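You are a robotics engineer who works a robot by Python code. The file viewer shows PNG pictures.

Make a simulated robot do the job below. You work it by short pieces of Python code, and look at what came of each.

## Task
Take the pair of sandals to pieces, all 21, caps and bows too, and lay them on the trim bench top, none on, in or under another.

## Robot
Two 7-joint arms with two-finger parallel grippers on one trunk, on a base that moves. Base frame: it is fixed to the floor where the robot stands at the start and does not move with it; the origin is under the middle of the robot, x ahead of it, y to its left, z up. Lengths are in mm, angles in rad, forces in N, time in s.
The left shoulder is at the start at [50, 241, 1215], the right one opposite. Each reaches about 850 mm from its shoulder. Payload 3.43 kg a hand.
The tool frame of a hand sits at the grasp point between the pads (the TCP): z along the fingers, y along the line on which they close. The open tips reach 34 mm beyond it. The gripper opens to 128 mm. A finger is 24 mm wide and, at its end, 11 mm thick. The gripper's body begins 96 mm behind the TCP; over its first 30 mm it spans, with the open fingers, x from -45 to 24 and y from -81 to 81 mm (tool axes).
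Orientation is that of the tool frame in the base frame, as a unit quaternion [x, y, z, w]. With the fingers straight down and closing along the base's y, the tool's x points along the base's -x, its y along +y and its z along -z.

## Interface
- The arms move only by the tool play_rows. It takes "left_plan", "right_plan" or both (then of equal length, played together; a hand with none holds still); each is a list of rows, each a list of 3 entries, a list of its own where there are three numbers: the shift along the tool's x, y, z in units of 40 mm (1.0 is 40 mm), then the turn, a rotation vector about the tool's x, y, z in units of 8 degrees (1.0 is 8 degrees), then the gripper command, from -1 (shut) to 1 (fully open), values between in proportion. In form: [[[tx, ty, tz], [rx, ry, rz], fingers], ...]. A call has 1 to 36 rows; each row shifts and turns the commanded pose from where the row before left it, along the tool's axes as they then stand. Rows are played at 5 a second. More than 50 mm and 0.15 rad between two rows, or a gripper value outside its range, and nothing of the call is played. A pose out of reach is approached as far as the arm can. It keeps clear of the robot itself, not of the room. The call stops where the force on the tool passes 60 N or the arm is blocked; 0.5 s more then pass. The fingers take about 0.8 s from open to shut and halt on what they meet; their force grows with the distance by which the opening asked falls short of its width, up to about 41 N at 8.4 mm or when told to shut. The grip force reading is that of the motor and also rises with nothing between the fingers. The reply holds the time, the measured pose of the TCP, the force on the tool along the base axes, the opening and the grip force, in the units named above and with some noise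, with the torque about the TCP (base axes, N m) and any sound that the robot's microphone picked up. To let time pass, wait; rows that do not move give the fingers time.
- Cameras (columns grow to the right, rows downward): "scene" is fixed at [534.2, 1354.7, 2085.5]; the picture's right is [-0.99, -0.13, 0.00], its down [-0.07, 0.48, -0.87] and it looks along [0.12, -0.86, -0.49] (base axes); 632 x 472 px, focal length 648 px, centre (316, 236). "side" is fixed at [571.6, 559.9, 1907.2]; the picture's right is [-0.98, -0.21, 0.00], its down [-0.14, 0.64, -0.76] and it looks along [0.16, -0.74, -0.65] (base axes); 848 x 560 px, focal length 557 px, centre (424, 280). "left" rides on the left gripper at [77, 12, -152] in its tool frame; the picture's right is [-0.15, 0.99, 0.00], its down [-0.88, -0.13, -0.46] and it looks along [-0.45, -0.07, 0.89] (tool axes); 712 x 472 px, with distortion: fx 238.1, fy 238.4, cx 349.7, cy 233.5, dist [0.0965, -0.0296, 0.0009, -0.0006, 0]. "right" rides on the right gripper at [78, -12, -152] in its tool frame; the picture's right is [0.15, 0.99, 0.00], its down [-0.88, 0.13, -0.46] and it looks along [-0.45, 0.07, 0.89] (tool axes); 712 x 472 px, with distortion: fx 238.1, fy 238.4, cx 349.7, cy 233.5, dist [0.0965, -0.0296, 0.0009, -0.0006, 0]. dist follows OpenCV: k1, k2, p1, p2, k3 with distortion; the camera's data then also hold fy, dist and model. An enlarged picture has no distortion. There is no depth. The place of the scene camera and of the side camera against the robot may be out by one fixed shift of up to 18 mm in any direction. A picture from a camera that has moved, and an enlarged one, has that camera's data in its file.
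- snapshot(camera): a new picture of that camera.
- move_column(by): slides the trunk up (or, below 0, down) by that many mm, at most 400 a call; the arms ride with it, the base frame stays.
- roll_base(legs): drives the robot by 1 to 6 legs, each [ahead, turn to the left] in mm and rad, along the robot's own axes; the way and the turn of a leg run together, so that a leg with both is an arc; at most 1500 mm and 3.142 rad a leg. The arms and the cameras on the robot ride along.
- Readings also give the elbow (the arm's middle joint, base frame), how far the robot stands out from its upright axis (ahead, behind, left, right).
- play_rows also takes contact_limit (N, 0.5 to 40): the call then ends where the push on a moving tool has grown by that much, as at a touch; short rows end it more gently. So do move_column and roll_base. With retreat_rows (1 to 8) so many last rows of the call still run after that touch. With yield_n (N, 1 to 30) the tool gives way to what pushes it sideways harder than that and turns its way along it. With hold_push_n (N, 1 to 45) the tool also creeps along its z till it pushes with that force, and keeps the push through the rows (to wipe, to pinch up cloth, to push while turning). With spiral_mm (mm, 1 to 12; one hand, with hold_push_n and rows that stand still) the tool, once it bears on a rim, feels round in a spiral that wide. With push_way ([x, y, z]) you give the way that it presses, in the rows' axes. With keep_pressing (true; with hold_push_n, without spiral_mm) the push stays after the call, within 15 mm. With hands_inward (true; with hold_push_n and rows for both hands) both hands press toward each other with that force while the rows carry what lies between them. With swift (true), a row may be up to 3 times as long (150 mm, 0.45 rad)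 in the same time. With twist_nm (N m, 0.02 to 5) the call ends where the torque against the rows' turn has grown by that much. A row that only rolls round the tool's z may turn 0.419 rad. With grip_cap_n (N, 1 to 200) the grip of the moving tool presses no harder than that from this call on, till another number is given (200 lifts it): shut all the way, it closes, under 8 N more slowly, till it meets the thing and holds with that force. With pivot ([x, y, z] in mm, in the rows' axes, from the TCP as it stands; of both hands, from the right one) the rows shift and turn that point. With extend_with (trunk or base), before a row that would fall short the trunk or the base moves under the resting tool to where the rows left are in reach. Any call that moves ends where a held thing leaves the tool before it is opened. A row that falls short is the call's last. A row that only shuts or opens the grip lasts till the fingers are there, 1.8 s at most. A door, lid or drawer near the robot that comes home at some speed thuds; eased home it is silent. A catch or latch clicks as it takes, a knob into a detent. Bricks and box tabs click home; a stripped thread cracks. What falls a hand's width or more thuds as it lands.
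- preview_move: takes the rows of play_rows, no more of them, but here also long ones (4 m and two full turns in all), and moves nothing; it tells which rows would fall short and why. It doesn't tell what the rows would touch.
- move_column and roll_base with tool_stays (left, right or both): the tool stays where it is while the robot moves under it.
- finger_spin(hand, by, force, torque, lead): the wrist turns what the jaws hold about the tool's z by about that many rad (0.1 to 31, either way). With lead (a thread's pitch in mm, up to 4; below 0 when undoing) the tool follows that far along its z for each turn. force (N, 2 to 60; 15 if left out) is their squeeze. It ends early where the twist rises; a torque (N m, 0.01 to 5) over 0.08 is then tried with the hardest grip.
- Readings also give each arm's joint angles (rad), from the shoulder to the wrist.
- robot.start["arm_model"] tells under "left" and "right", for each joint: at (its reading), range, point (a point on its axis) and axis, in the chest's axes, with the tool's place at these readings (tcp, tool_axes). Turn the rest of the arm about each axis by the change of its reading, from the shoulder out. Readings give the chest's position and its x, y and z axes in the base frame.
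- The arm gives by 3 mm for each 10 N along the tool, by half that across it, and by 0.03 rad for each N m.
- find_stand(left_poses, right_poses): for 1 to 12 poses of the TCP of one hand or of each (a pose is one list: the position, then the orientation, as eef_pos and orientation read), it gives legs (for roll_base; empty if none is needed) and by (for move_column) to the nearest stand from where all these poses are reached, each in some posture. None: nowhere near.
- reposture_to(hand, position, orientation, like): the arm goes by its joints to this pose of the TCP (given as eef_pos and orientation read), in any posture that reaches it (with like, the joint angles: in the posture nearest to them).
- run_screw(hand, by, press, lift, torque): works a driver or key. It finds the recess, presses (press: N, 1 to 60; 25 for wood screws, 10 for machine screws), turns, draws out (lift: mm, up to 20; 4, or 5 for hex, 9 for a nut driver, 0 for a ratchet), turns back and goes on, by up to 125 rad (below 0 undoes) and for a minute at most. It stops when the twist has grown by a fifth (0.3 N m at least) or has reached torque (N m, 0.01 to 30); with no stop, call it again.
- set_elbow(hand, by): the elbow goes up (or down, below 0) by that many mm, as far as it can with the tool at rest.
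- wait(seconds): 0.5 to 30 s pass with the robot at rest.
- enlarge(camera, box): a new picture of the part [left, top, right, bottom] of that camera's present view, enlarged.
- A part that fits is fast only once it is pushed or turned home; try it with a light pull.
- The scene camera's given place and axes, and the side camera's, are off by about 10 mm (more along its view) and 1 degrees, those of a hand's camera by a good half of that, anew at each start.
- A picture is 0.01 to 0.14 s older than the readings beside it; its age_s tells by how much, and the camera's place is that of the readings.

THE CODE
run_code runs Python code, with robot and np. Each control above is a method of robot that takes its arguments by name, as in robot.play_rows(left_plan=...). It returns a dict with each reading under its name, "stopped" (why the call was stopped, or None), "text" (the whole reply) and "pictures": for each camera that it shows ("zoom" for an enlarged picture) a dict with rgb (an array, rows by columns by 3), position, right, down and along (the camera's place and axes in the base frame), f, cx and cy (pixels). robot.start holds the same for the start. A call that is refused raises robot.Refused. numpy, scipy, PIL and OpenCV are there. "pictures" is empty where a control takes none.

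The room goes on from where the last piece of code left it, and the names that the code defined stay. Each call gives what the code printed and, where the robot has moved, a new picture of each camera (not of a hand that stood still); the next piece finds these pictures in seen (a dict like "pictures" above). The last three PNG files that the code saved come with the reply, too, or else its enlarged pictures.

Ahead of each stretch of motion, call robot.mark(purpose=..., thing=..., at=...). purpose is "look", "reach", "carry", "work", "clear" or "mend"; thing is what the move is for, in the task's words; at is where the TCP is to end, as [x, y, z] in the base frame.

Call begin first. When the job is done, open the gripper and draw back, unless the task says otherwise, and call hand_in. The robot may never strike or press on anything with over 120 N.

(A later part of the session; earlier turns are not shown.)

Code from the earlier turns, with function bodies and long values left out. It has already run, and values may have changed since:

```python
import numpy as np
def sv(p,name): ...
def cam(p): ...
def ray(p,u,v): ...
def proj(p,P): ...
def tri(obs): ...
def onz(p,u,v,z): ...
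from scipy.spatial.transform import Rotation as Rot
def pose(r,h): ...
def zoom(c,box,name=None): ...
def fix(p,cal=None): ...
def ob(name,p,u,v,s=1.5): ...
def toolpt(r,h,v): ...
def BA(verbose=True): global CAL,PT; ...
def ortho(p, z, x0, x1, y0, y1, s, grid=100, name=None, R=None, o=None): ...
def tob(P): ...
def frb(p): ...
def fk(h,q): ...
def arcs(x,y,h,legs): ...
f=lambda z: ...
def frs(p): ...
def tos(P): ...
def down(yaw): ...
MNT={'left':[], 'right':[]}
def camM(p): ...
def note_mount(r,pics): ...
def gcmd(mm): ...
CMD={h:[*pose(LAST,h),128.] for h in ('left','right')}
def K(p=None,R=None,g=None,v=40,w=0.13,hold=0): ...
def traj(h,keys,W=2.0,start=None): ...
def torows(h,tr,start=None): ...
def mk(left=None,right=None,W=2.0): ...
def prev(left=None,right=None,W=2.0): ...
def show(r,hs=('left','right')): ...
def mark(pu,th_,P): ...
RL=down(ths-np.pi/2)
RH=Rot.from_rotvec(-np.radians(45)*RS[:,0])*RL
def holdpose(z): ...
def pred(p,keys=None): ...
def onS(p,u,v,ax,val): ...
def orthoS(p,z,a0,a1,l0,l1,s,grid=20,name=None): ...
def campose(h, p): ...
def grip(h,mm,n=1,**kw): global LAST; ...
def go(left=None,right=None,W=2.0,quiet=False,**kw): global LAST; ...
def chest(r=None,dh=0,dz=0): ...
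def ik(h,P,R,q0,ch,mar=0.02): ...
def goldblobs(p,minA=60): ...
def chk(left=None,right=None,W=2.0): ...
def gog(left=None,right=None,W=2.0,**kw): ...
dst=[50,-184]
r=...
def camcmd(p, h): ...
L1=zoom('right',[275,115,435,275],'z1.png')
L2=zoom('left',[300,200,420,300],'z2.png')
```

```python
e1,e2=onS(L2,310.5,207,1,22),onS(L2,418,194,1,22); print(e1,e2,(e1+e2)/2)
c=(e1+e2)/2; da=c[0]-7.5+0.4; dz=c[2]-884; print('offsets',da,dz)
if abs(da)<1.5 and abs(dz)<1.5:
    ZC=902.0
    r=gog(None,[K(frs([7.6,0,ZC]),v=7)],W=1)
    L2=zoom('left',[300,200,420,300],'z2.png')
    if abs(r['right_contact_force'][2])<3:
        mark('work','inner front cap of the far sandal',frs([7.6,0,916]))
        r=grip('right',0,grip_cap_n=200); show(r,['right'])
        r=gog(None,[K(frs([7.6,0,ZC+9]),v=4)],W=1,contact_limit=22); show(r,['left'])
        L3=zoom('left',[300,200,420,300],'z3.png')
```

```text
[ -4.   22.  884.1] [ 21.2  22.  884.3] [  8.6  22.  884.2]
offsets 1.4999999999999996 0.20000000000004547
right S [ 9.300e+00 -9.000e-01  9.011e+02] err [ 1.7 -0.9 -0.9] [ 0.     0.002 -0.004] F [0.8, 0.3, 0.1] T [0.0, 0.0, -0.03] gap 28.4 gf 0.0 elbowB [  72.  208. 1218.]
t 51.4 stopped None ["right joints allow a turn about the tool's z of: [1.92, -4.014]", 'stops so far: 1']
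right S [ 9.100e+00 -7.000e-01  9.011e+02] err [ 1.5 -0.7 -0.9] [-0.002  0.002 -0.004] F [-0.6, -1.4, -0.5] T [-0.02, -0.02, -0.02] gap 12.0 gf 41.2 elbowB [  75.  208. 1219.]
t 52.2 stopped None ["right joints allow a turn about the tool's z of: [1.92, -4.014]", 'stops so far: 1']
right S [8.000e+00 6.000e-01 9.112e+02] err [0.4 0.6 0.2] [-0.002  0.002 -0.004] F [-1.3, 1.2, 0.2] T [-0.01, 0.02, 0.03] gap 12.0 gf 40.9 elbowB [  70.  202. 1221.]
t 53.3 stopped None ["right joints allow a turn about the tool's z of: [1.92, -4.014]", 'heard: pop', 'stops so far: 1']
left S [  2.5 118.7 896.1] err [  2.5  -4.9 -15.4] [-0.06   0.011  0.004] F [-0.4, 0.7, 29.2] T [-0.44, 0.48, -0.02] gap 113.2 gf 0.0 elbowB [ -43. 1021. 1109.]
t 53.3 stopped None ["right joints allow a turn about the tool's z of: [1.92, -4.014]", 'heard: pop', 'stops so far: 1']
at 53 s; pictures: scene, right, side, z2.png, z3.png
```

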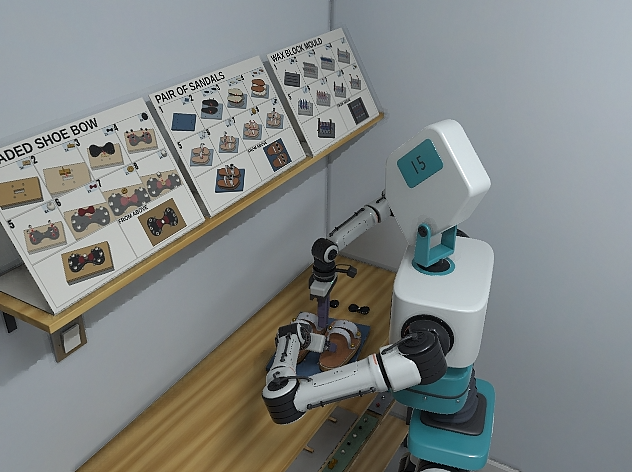

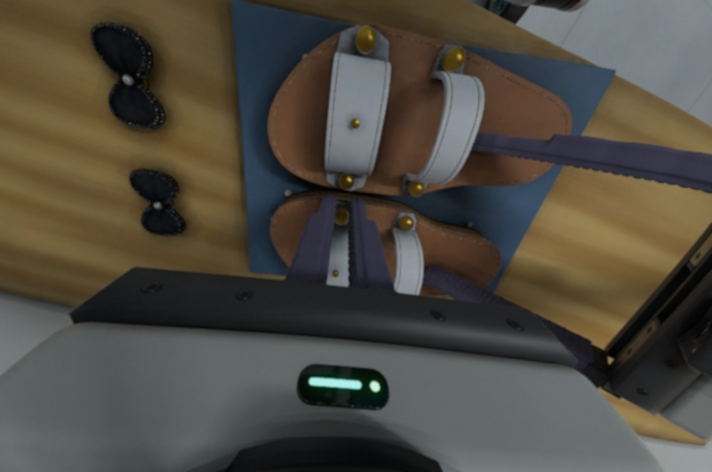

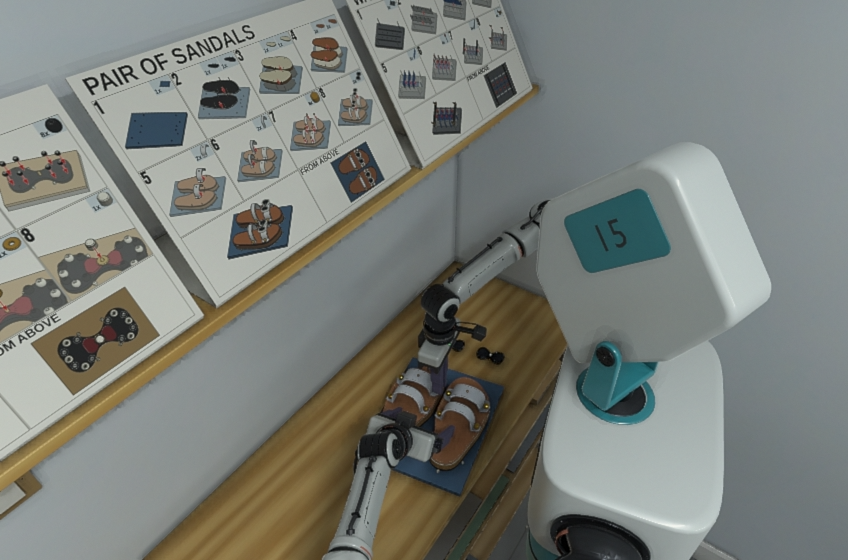

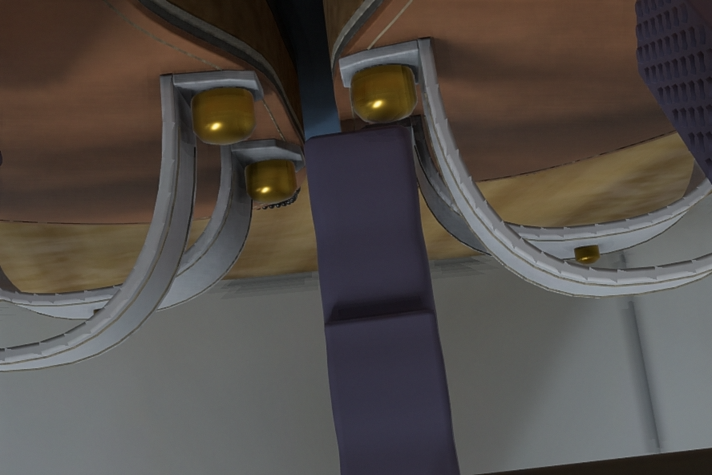

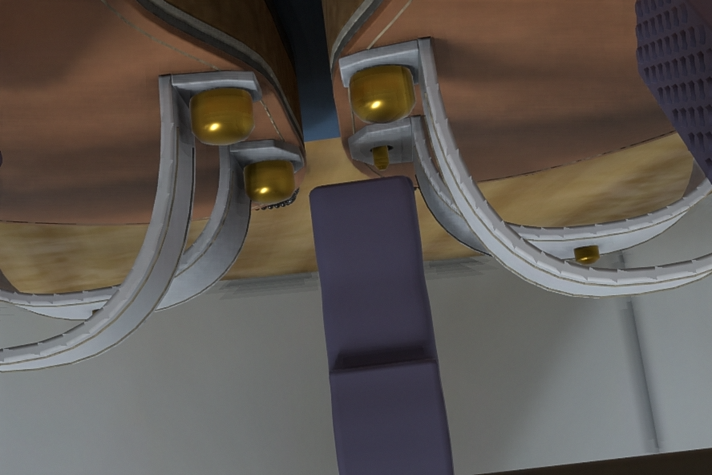

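```python
dst=[20-7,-132]
mark('carry','inner front cap of the far sandal',frs([*dst,857]))
r=gog(None,[K(frs([7,0,922]),v=12),K(frs([12,-105,915]),v=35),K(frs([*dst,888]),v=28),K(frs([*dst,861.5]),v=16)])
r=go(None,[K(frs([*dst,853]),v=1.6)],W=0.5,contact_limit=2.5); print(tos(CMD['right'][0]))
L1=zoom('right',[295,165,395,265],'z1.png')
L2=zoom('side',[430,325,530,391],'z2.png')
```

```text
right S [  12.2 -133.4  863. ] err [-0.8 -1.4  1.5] [-0.002  0.002 -0.004] F [0.1, -0.4, -0.1] T [0.01, -0.01, 0.01] gap 12.0 gf 41.7 elbowB [  10.  147. 1209.]
t 55.4 stopped None ["right joints allow a turn about the tool's z of: [2.269, -3.665]", 'stops so far: 1']
right S [  12.7 -132.   853.8] err [-0.3  0.   0.8] [-0.002  0.002 -0.004] F [-0.5, -1.5, 1.4] T [-0.02, 0.03, -0.02] gap 12.0 gf 40.3 elbowB [  17.  147. 1206.]
t 56.9 stopped None ["right joints allow a turn about the tool's z of: [2.269, -3.665]", 'stops so far: 1']
[  13. -132.  853.]
at 57 s; pictures: scene, right, side, z1.png, z2.png
```

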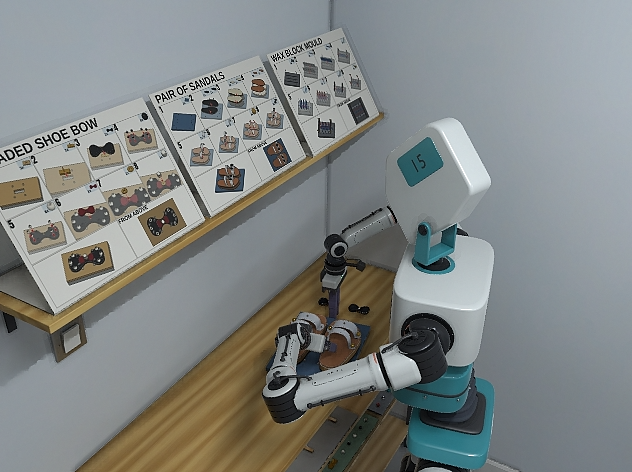

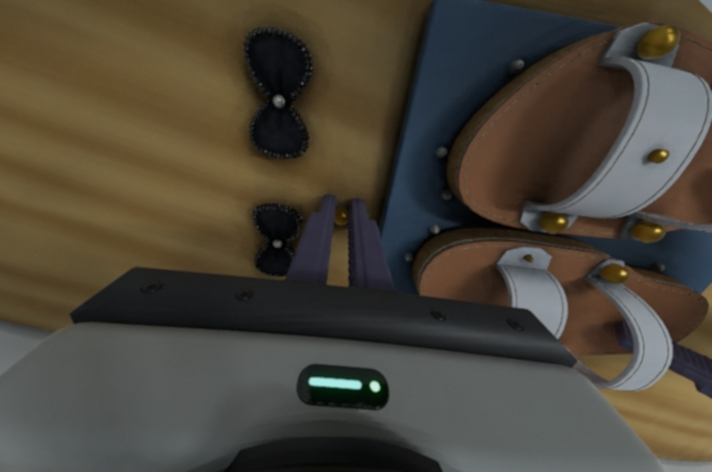

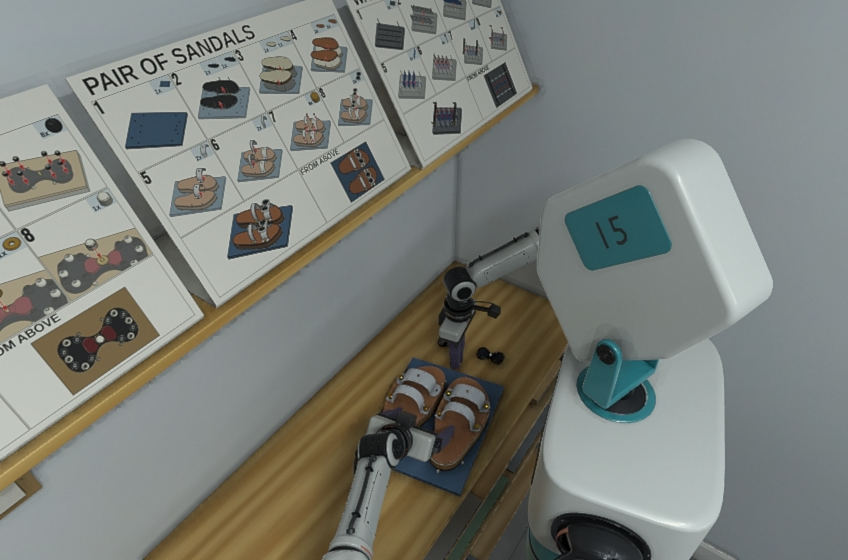

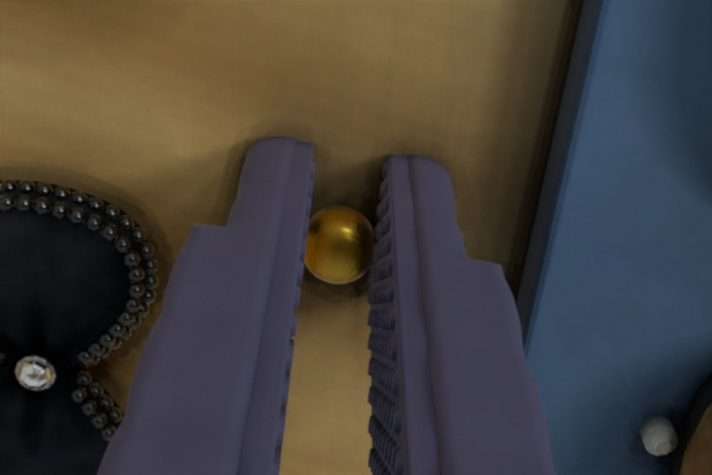

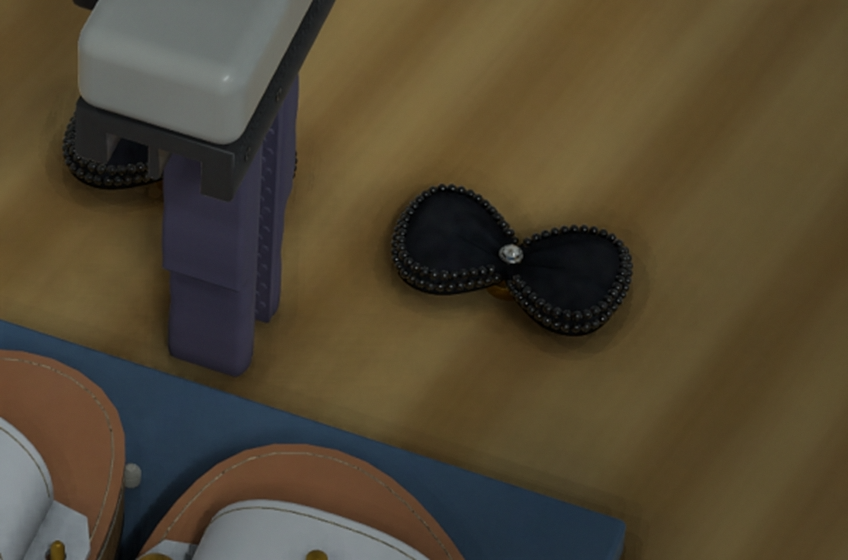

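```python
r=robot.wait(seconds=0.6); print(r['text'])
```

```text
time_s: 57.5
left_eef_pos: [731.5, -123.3, 896.1]
left_orientation: [0.702, 0.581, -0.316, 0.262]
left_contact_force: [-0.1, -0.1, 30.7]
left_mean force: [0.38, 0.11, 29.93]
left_still pressing with: 30
left_torque: [-0.43, 0.41, -0.01]
left_finger_gap: 113.2
left_grasp_force: 0.1
left_joint angles: [1.182, 0.384, -1.644, 1.672, 1.529, -0.595, -0.457]
left_elbow: [727.4, 342.1, 1111.5]
right_eef_pos: [693.8, -371.1, 853.8]
right_orientation: [0.098, 0.995, -0.001, -0.001]
right_contact_force: [0.4, -1.5, 1.6]
right_mean force: [0.17, -1.6, 1.61]
right_torque: [-0.02, -0.02, 0.05]
right_finger_gap: 12.0
right_grasp_force: 41.0
right_joint angles: [1.489, 1.197, -1.909, 1.82, 1.431, -1.18, 0.682]
right_elbow: [445.5, -482.1, 1206.7]
trunk travel left (down, up): [-391.0, 10.0]
robot x, y, heading: [353.4, 59.9, -0.163]
stands out: [480.0, 280.0, 396.0, 588.0]
chest position: [352.2, 63.9, 1224.0]
chest axes: [[0.9859, -0.1674, 0.002], [0.1674, 0.9859, -0.0007], [-0.0019, 0.001, 1.0]]
stops so far: 1
at 58 s; pictures: scene, side
```

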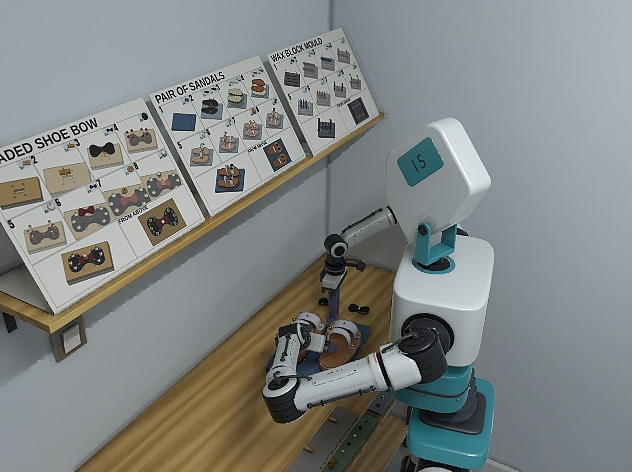

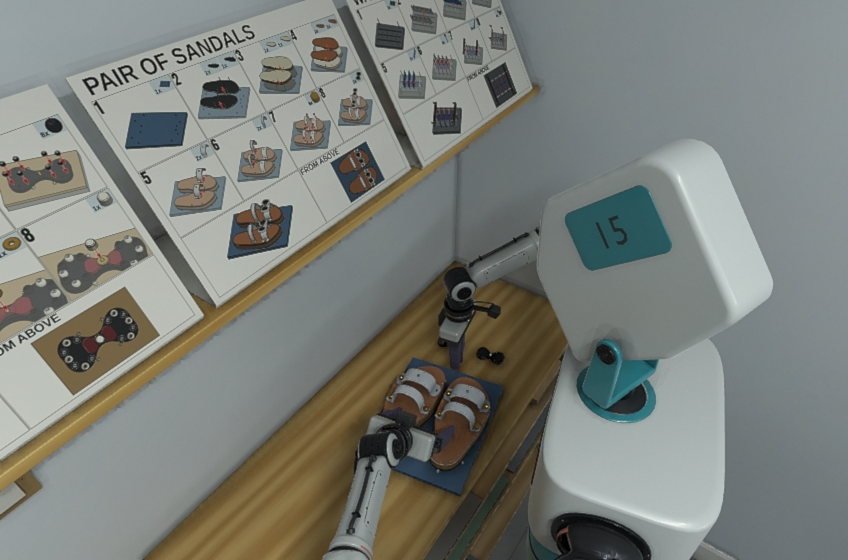

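```python
ZC=902.; ZCB=853.6
def cap(name,a,l,da,prevname,shot=None):
    p0=tos(CMD['right'][0])
    mark('clear',prevname,frs([p0[0],p0[1],875]))
    grip('right',28)
    mark('reach',name,frs([a,l,ZC]))
    zt=930 if l<30 else 938
    ks=[K(frs([p0[0],p0[1],885]),v=18),K(frs([a,-65,zt]),v=38),K(frs([a,l,zt-2]),v=32),K(frs([a,l,914]),v=13),K(frs([a,l,ZC]),v=8)]
    r=gog(None,ks,quiet=True)
    F=np.array(r['right_contact_force']); print(name,'at',tos(pose(r,'right')[0]).round(1),F)
    if shot: zoom('right',[295,165,395,265],shot)
    assert not r['stopped'] and np.linalg.norm(F)<4,'contact'
    mark('work',name,frs([a,l,ZC+9]))
    r=grip('right',0); print(' gap',r['right_finger_gap'],r['right_contact_force'])
    assert 10<r['right_finger_gap']<14,'gap'
    r=gog(None,[K(frs([a,l,ZC+9]),v=5)],W=1,contact_limit=22,quiet=True)
    print(' pull',r['right_finger_gap'],r['right_contact_force'],'pop' in r['text'],r['stopped'],'left',r['left_contact_force'])
    assert not r['stopped'] and 10<r['right_finger_gap']<14 and np.linalg.norm(r['right_contact_force'])<3.5,'pull'
    mark('carry',name,frs([da,-132,ZCB]))
    ks=[K(frs([a,l,924]),v=14),K(frs([a,-50,922]),v=35),K(frs([da,-122,905]),v=35),K(frs([da,-132,885]),v=26),K(frs([da,-132,860]),v=16),K(frs([da,-132,ZCB]),v=5)]
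    r=gog(None,ks,quiet=True)
    print(' down',tos(pose(r,'right')[0]).round(1),r['right_finger_gap'],r['right_contact_force'],'elbow',tob(r['right_elbow']).round(0))
    assert not r['stopped'] and 10<r['right_finger_gap']<14,'down'
cap('inner rear cap of the far sandal',8.8,60,50-7,'inner front cap of the far sandal','z1.png')
cap('inner front cap of the near sandal',-7.7,0,-20+7,'inner rear cap of the far sandal','z2.png')
cap('inner rear cap of the near sandal',-9.7,60,-50+7,'inner front cap of the near sandal','z3.png')
```

```text
inner rear cap of the far sandal at [ 10.5  59.9 901. ] [0.4 0.1 0.4]
 gap 12.1 [-0.1, 2.0, -0.1]
 pull 12.1 [-0.3, 0.1, -0.3] True None left [0.7, 0.4, 29.2]
 down [  43.  -132.6  854.8] 12.1 [-0.8, -1.1, 2.7] elbow [  30.  164. 1206.]
inner front cap of the near sandal at [ -8.   -1.5 902.3] [-0.3  0.3  0.4]
 gap 11.8 [0.6, 2.4, 0.2]
 pull 11.8 [-1.1, 0.1, -0.2] True None left [0.5, -0.4, 29.9]
 down [ -13.  -132.5  853.9] 11.8 [-0.5, 1.2, 2.5] elbow [  -4.  138. 1207.]
inner rear cap of the near sandal at [ -8.7  59.7 901.2] [-0.3 -0.5  0.5]
 gap 11.8 [0.5, 1.8, -0.1]
 pull 11.8 [0.5, -0.9, -0.4] True None left [-0.1, 0.9, 29.5]
 down [ -41.5 -133.   853.9] 11.8 [0.0, -0.8, 3.5] elbow [ -24.  122. 1210.]
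at 82 s; pictures: scene, right, side, z1.png, z2.png, z3.png
```

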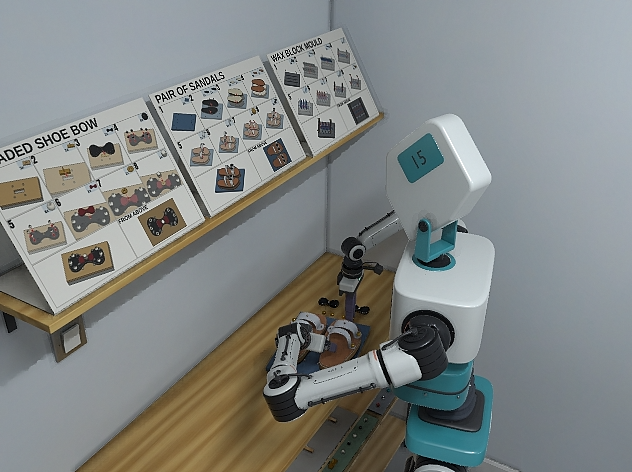

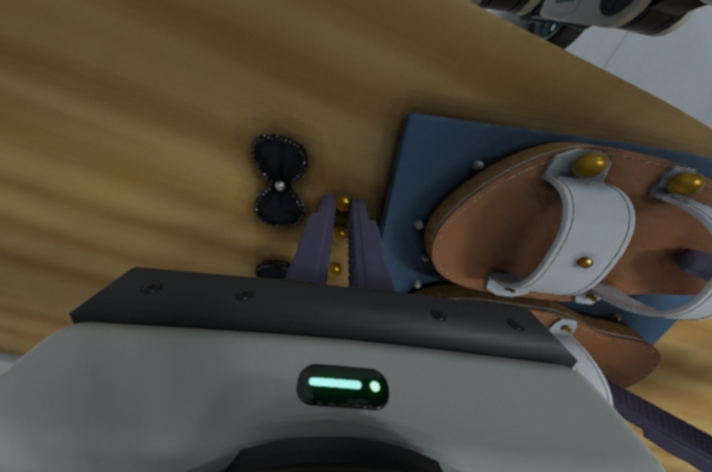

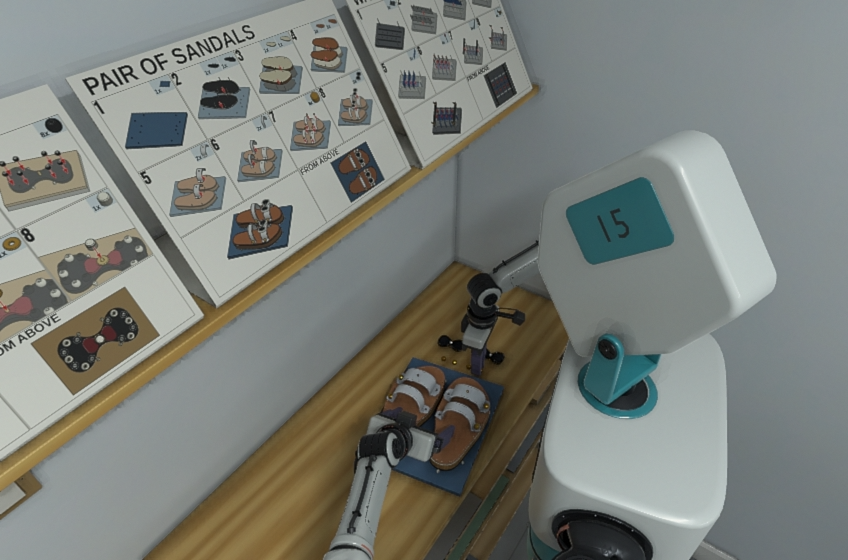

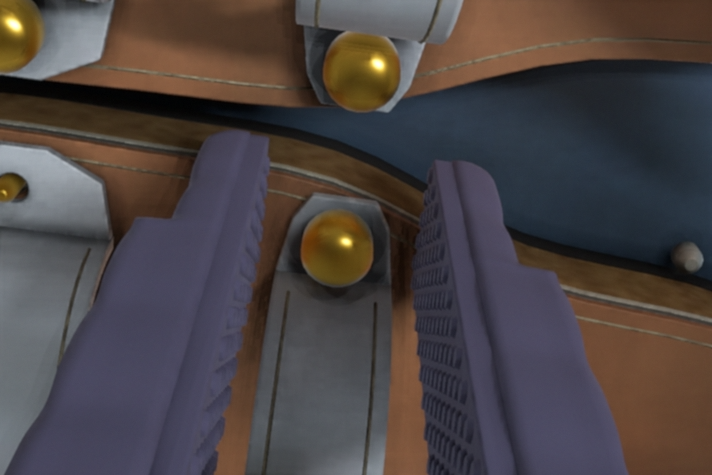

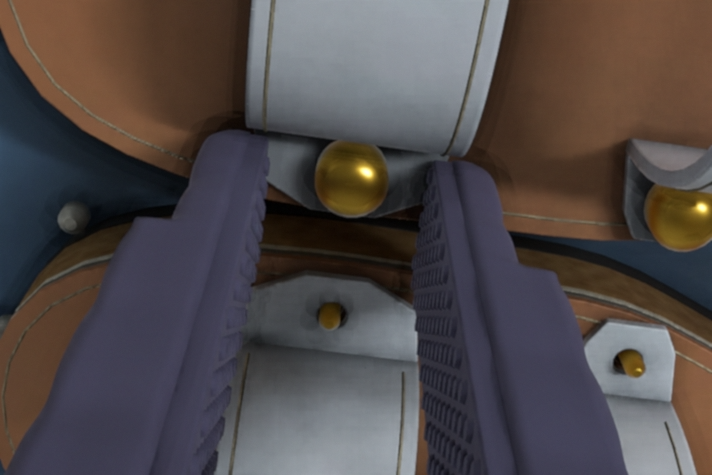

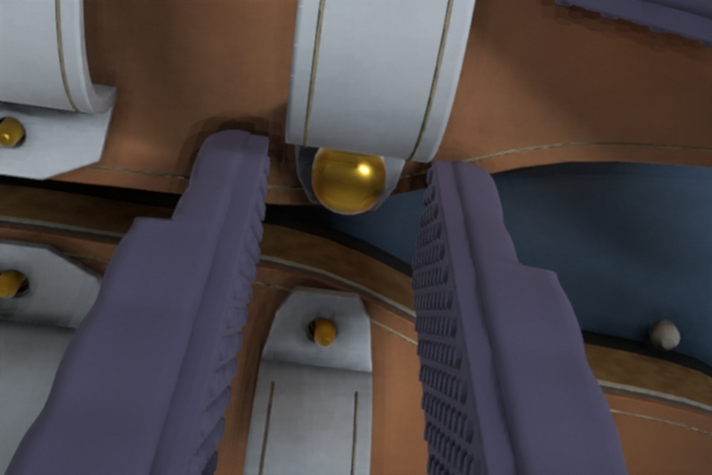

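```python
ZCB=854.0
cap('outer front cap of the near sandal',-114,0.5,-87,'inner rear cap of the near sandal','z1.png')
cap('outer rear cap of the near sandal',-112.3,60.5,-117,'outer front cap of the near sandal','z2.png')
```

```text
outer front cap of the near sandal at [-1.145e+02  1.000e-01  9.011e+02] [-0.2  1.2  0.9]
 gap 11.8 [0.3, 1.5, 0.9]
 pull 11.8 [0.5, 0.2, -0.5] True None left [0.8, -0.1, 30.2]
 down [ -87.  -133.2  853.6] 11.8 [-0.1, -0.7, 2.4] elbow [ -58.  106. 1211.]
outer rear cap of the near sandal at [-112.4   60.   899.7] [ 0.1  0.3 -0.3]
 gap 12.0 [0.6, 1.9, 0.2]
 pull 12.0 [0.5, -0.2, 0.4] True None left [0.8, 0.2, 29.2]
 down [-116.9 -132.4  853.3] 12.0 [-1.2, -1.2, 4.6] elbow [ -74.   99. 1218.]
at 98 s; pictures: scene, right, side, z1.png, z2.png
```

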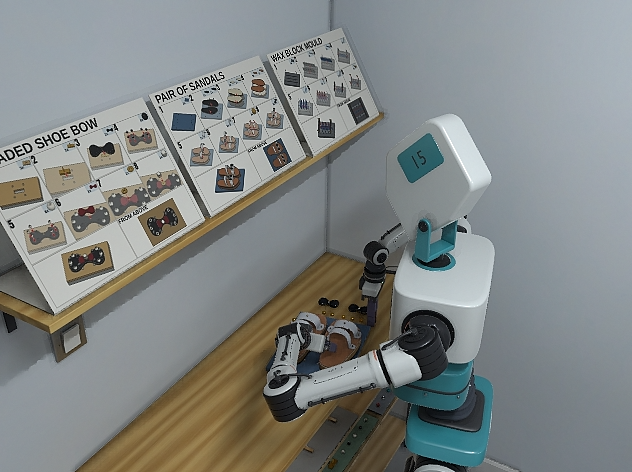

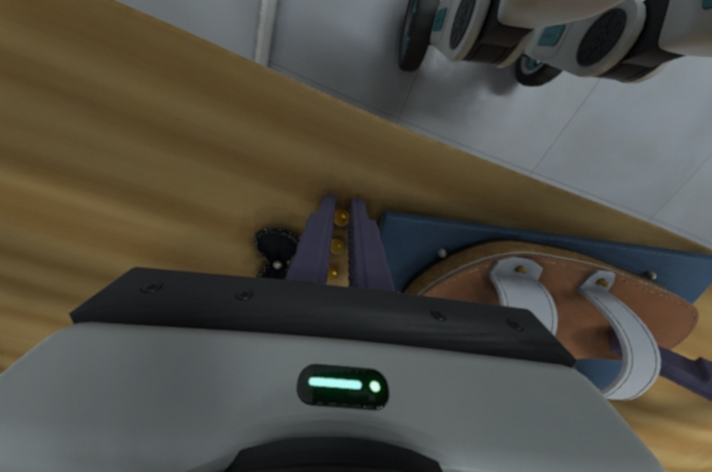

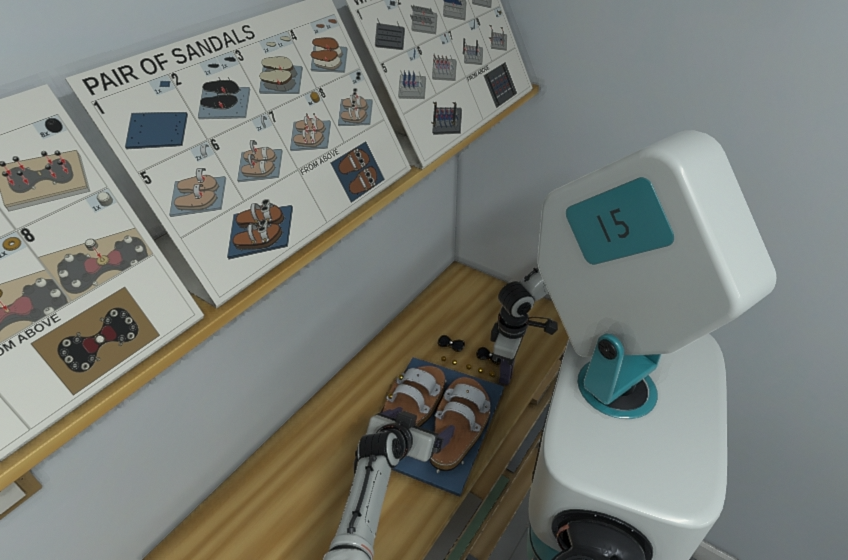

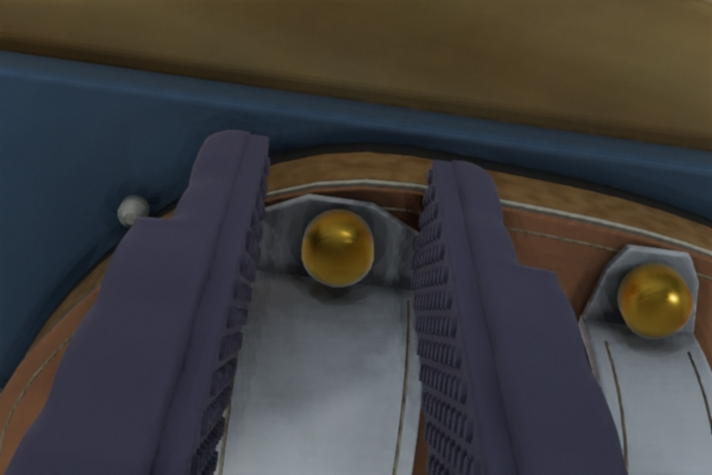

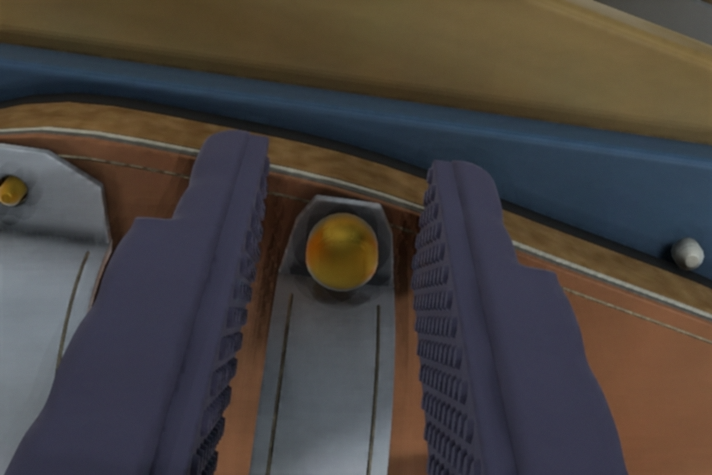

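```python
def cap(name,a,l,da,prevname,shot=None,z1=885):
    p0=tos(CMD['right'][0])
    mark('clear',prevname,frs([p0[0],p0[1],875]))
    grip('right',28)
    mark('reach',name,frs([a,l,ZC]))
    zt=930 if l<30 else 938
    ks=[K(frs([p0[0],p0[1],z1]),v=20),K(frs([a,-65,zt]),v=38),K(frs([a,l,zt-2]),v=32),K(frs([a,l,914]),v=13),K(frs([a,l,ZC]),v=8)]
    r=gog(None,ks,quiet=True)
    F=np.array(r['right_contact_force']); print(name,'at',tos(pose(r,'right')[0]).round(1),F)
    if shot: zoom('right',[295,165,395,265],shot)
    assert not r['stopped'] and np.linalg.norm(F)<4,'contact'
    mark('work',name,frs([a,l,ZC+9]))
    r=grip('right',0); print(' gap',r['right_finger_gap'],r['right_contact_force'])
    assert 10<r['right_finger_gap']<14,'gap'
    r=gog(None,[K(frs([a,l,ZC+9]),v=5)],W=1,contact_limit=22,quiet=True)
    print(' pull',r['right_finger_gap'],r['right_contact_force'],'pop' in r['text'],r['stopped'],'left',r['left_contact_force'])
    assert not r['stopped'] and 10<r['right_finger_gap']<14 and np.linalg.norm(r['right_contact_force'])<3.5,'pull'
    mark('carry',name,frs([da,-132,ZCB]))
    ks=[K(frs([a,l,924]),v=14),K(frs([a,-50,922]),v=35),K(frs([da,-122,905]),v=35),K(frs([da,-132,885]),v=26),K(frs([da,-132,860]),v=16),K(frs([da,-132,ZCB]),v=5)]
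    r=gog(None,ks,quiet=True)
    print(' down',tos(pose(r,'right')[0]).round(1),r['right_finger_gap'],r['right_contact_force'],'elbow',tob(r['right_elbow']).round(0))
    assert not r['stopped'] and 10<r['right_finger_gap']<14,'down'
cap('outer front cap of the far sandal',114,0.7,87,'outer rear cap of the near sandal','z1.png',z1=898)
cap('outer rear cap of the far sandal',112.3,60.7,117,'outer front cap of the far sandal','z2.png')
```

```text
outer front cap of the far sandal at [ 1.139e+02 -5.000e-01  9.014e+02] [-0.3  0.1  1.4]
 gap 11.9 [-0.1, -3.2, 1.2]
 pull 11.9 [0.2, 0.4, -0.4] True None left [0.2, -0.1, 29.9]
 down [  87.4 -131.6  854.4] 11.9 [-0.4, -0.6, 0.8] elbow [  56.  190. 1193.]
outer rear cap of the far sandal at [111.6  60.3 901.6] [-0.1 -0.6  0. ]
 gap 11.9 [0.9, -0.8, 1.5]
 pull 11.9 [0.4, 0.3, -0.5] True None left [-0.1, -0.1, 30.8]
 down [ 117.7 -134.1  853.6] 11.9 [0.9, -1.1, 1.1] elbow [  71.  210. 1188.]
at 116 s; pictures: scene, right, side, z1.png, z2.png
```

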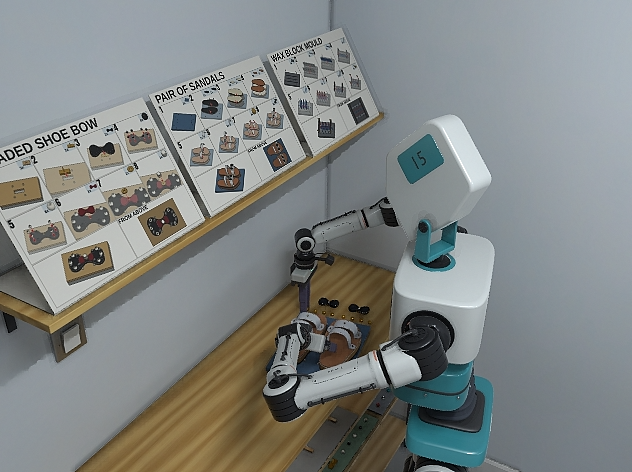

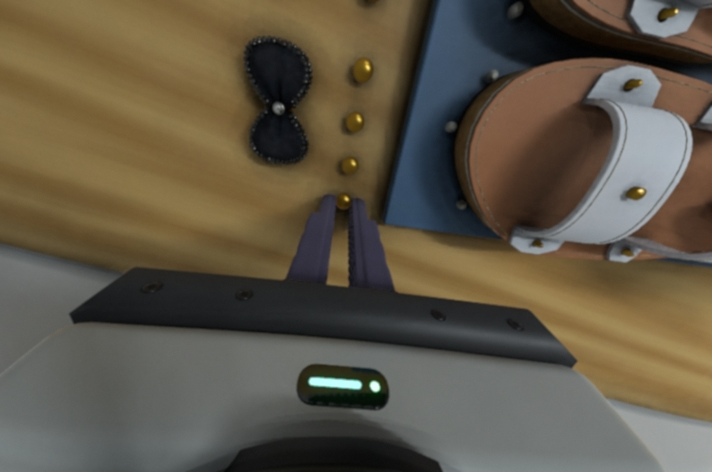

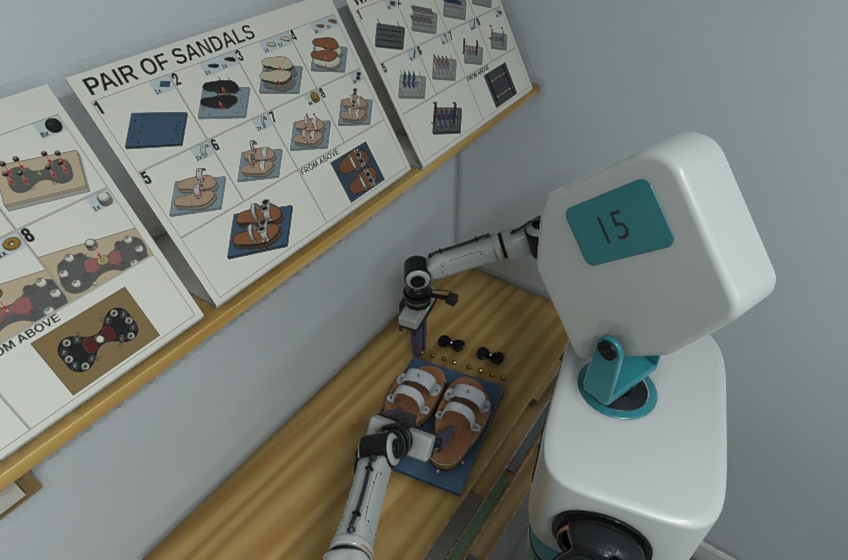

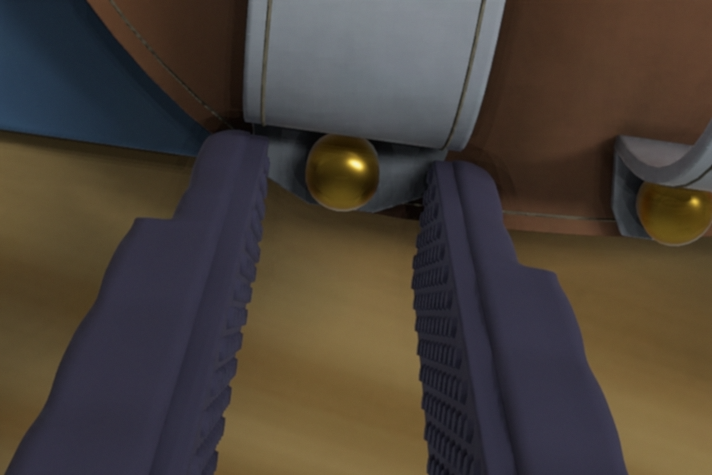

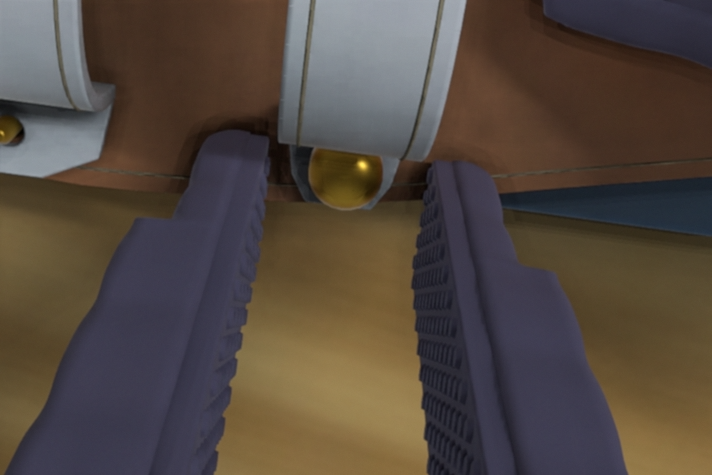

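```python
def strap(name,a,l,w,zg,dst,prevname,prevopen,shot=None):
    p0=tos(CMD['right'][0]); op=w+15
    mark('clear',prevname,frs([p0[0],p0[1],p0[2]+30]))
    grip('right',prevopen)
    mark('reach',name,frs([a,l,zg]))
    ks=[K(frs([p0[0],p0[1],p0[2]+34]),v=22),K(frs([a,l-55,zg+34]),None,op,v=42),K(frs([a,l,zg+32]),v=30),K(frs([a,l,zg]),v=14)]
    r=gog(None,ks,quiet=True)
    F=np.array(r['right_contact_force']); print(name,'at',tos(pose(r,'right')[0]).round(1),F)
    if shot: zoom('right',[265,130,435,280],shot)
    assert not r['stopped'] and np.linalg.norm(F)<3,'contact'
    mark('work',name,frs([a,l,zg+12]))
    r=grip('right',0,grip_cap_n=18); g=r['right_finger_gap']; print(' gap',g,r['right_contact_force'])
    assert w-4<g<w+3,'gap'
    r=gog(None,[K(frs([a,l,zg+12]),v=5)],W=1,contact_limit=8,quiet=True)
    print(' pull',r['right_finger_gap'],r['right_contact_force'],'pop' in r['text'],r['stopped'],'left',r['left_contact_force'])
    assert not r['stopped'] and abs(r['right_finger_gap']-g)<1.5 and np.linalg.norm(r['right_contact_force'])<3,'pull'
    zd=zg-45
    mark('carry',name,frs([*dst,zd]))
    ks=[K(frs([a,l,zg+28]),v=16),K(frs([dst[0],dst[1]+25,zg+22]),v=42),K(frs([*dst,zg+2]),v=28),K(frs([*dst,zd+6]),v=18),K(frs([*dst,zd]),v=5)]
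    r=gog(None,ks,quiet=True)
    print(' down',tos(pose(r,'right')[0]).round(1),r['right_finger_gap'],r['right_contact_force'],'elbow',tob(r['right_elbow']).round(0))
    assert not r['stopped'],'down'
strap('front strap of the far sandal',60.3,0.3,37,919,[58,-302],'outer rear cap of the far sandal',28,'z1.png')
```

```text
front strap of the far sandal at [ 61.5  -1.3 918.7] [0.  0.3 1. ]
 gap 35.7 [-0.5, 0.4, 0.3]
 pull 35.7 [-0.4, -0.4, -1.2] False None left [0.3, 0.1, 29.8]
 down [  58.9 -303.6  873.6] 35.7 [-0.6, 0.3, 0.7] elbow [1.000e+00 1.420e+02 1.209e+03]
at 125 s; pictures: scene, right, side, z1.png
```

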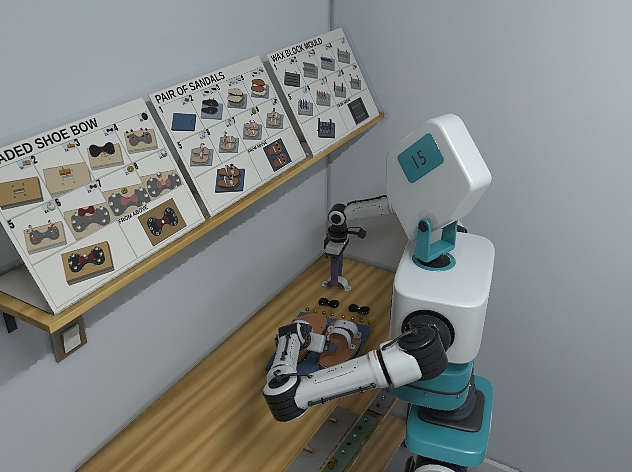

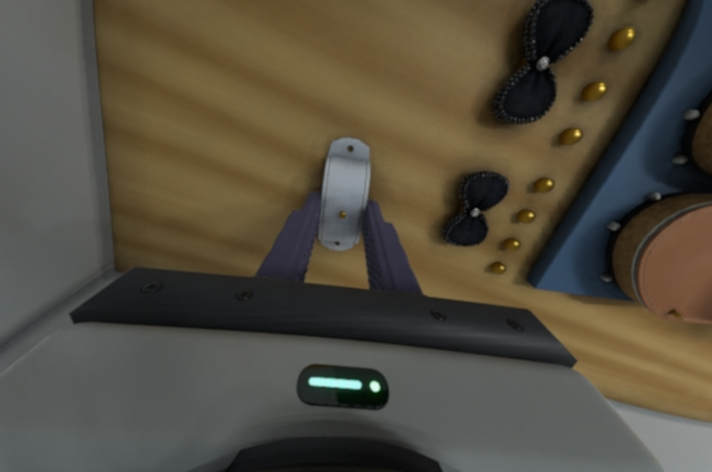

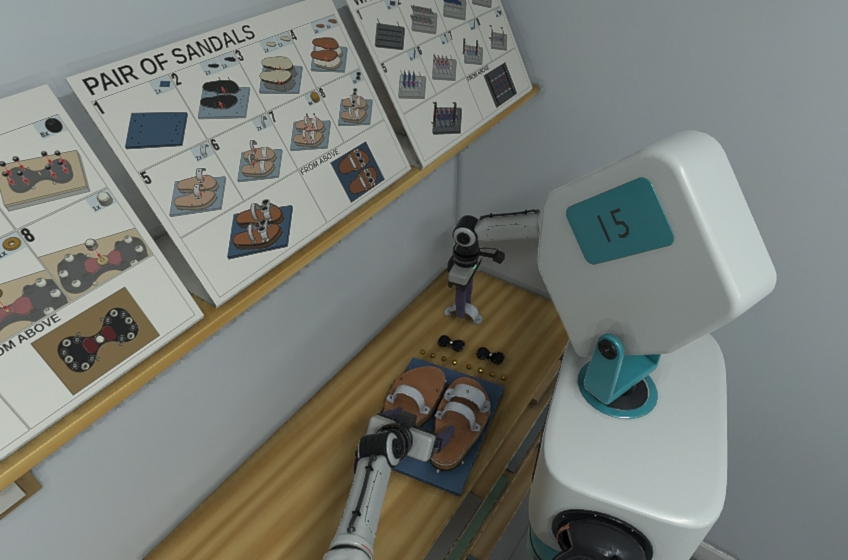

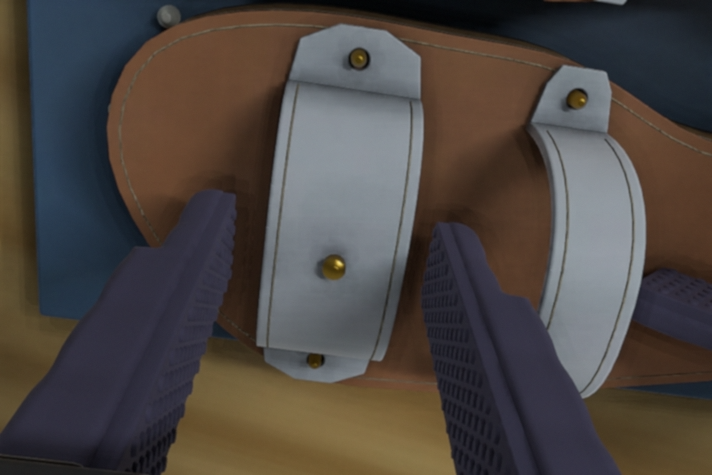

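```python
strap('front strap of the near sandal',-60.7,0.6,37,919,[-64,-302],'front strap of the far sandal',52,'z1.png')
strap('rear strap of the far sandal',60.3,60.3,21,939,[58,-244],'front strap of the near sandal',52,'z2.png')
strap('rear strap of the near sandal',-60.7,60.6,21,939,[-64,-244],'rear strap of the far sandal',36,'z3.png')
```

```text
front strap of the near sandal at [-6.160e+01 -4.000e-01  9.183e+02] [-0.3 -0.1  1. ]
 gap 35.6 [0.2, 0.3, -0.3]
 pull 35.6 [0.4, -0.1, -0.3] False None left [-0.4, 0.3, 30.5]
 down [ -62.6 -302.1  873.8] 35.6 [0.3, 0.2, 0.1] elbow [-101.   89. 1227.]
rear strap of the far sandal at [ 60.3  60.  937.2] [ 0.7 -0.1 -0.4]
 gap 21.5 [0.3, -0.5, -0.5]
 pull 21.5 [-0.6, 0.6, -0.2] False None left [0.2, 0.0, 29.7]
 down [  57.8 -243.4  893.6] 21.5 [0.4, -0.6, -0.3] elbow [   4.  141. 1214.]
rear strap of the near sandal at [-60.5  59.1 938.7] [-0.1  0.5 -0.6]
 gap 21.7 [-1.0, 0.4, 0.7]
 pull 21.7 [0.8, 0.3, -0.4] False None left [-1.0, -0.6, 30.7]
 down [ -65.4 -244.6  892.9] 21.7 [-0.5, -0.2, -0.3] elbow [-102.   90. 1231.]
at 154 s; pictures: scene, right, side, z1.png, z2.png, z3.png
```

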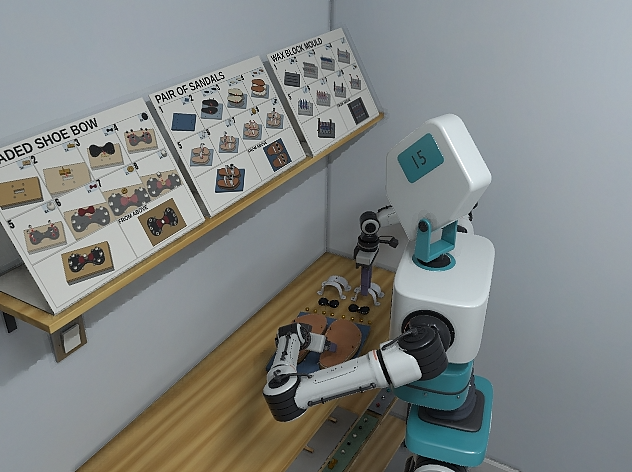

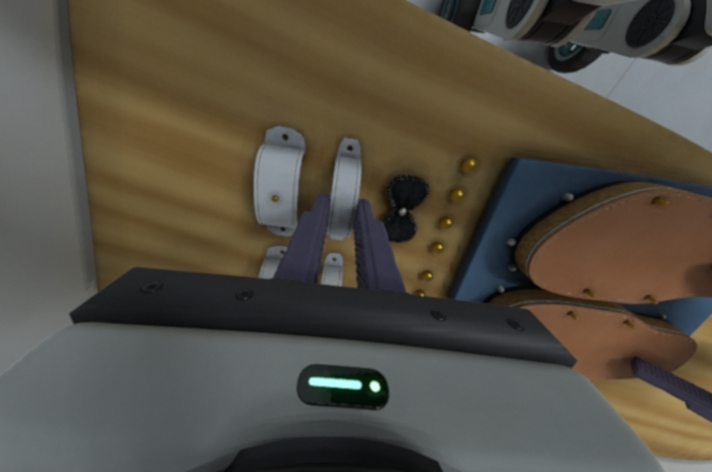

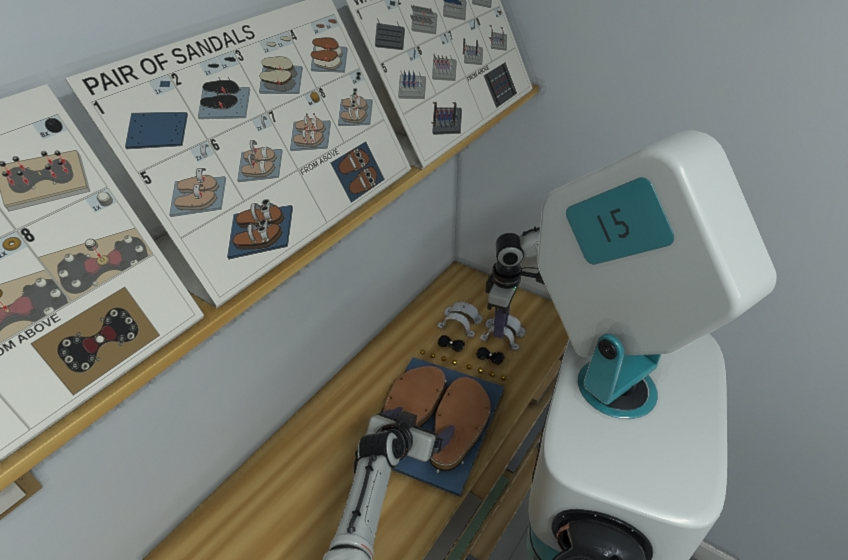

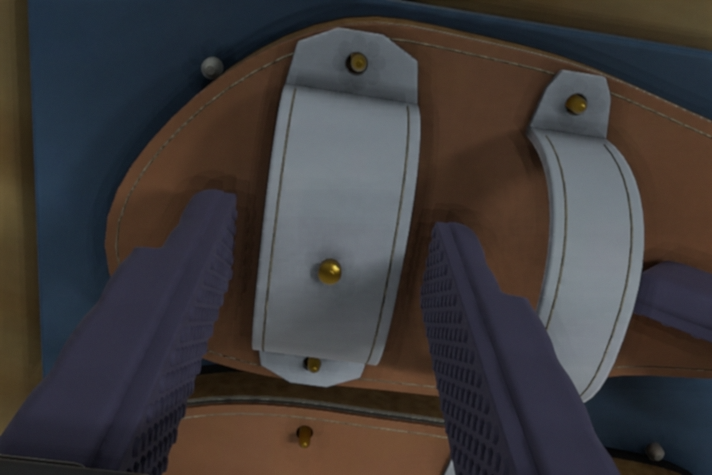

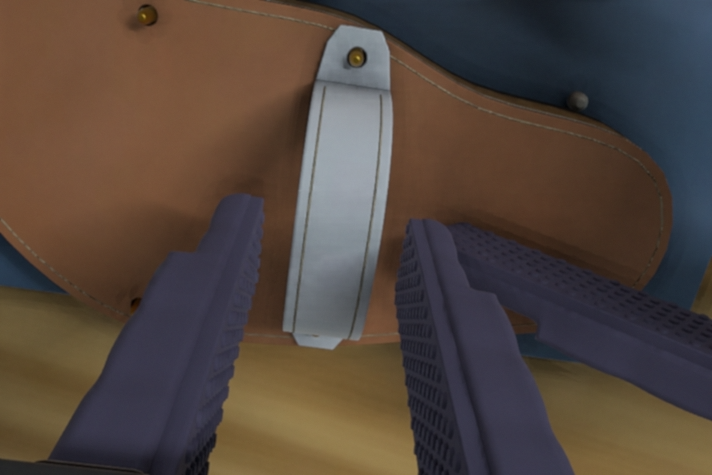

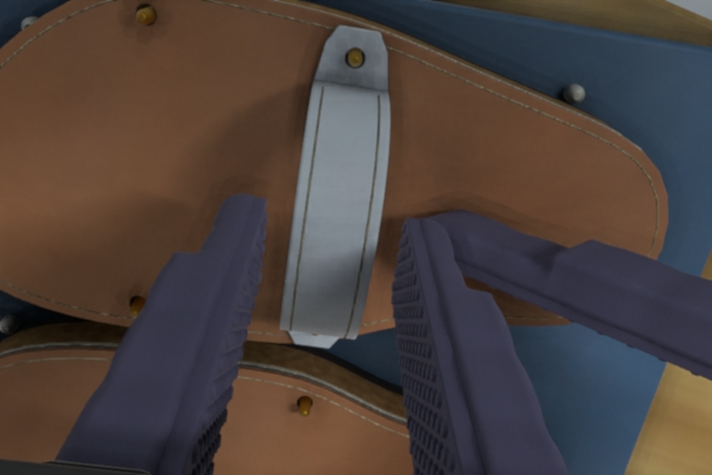

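```python
mark('clear','rear strap of the near sandal',frs([30,-170,970]))
grip('right',36)
TURN=-0.335
Cb=np.array([352.3,63.5,0.]); Rz=Rot.from_euler('z',-TURN)
hov=frs([-62,88,975]); pre=Rz.apply(hov-Cb)+Cb; print(tos(pre))
Rm=Rot.from_rotvec([-0.02,0.003,0.003])*RH
CMD['left']=[frs([0.7,122.4,879]),Rm,112]
KL=[K(frs([0.7,124,930]),v=16),K(pre,Rz*RL,70,v=30)]
KR=[K(frs([-64,-244,935]),v=20),K(frs([30,-170,970]),None,60,v=22)]
r=gog(KL,KR)
```

```text
[-34.52248802 208.79652063 975.        ]
left S [-34.9 208.1 971.5] err [-0.4 -0.7 -3.5] [ 0.003  0.    -0.003] F [-0.2, 0.4, 0.4] T [-0.01, 0.01, 0.0] gap 70.3 gf 0.1 elbowB [   8.  958. 1255.]
right S [  30.5 -170.4  970.4] err [ 0.5 -0.4  0.4] [-0.004 -0.002  0.004] F [-0.6, -0.3, -0.1] T [0.0, 0.0, -0.03] gap 59.7 gf 0.0 elbowB [  -8.  131. 1233.]
t 159.3 stopped None ["left joints allow a turn about the tool's z of: [3.316, -2.618]", "right joints allow a turn about the tool's z of: [2.443, -3.491]", 'stops so far: 1']
at 159 s; pictures: scene, right, left, side
```

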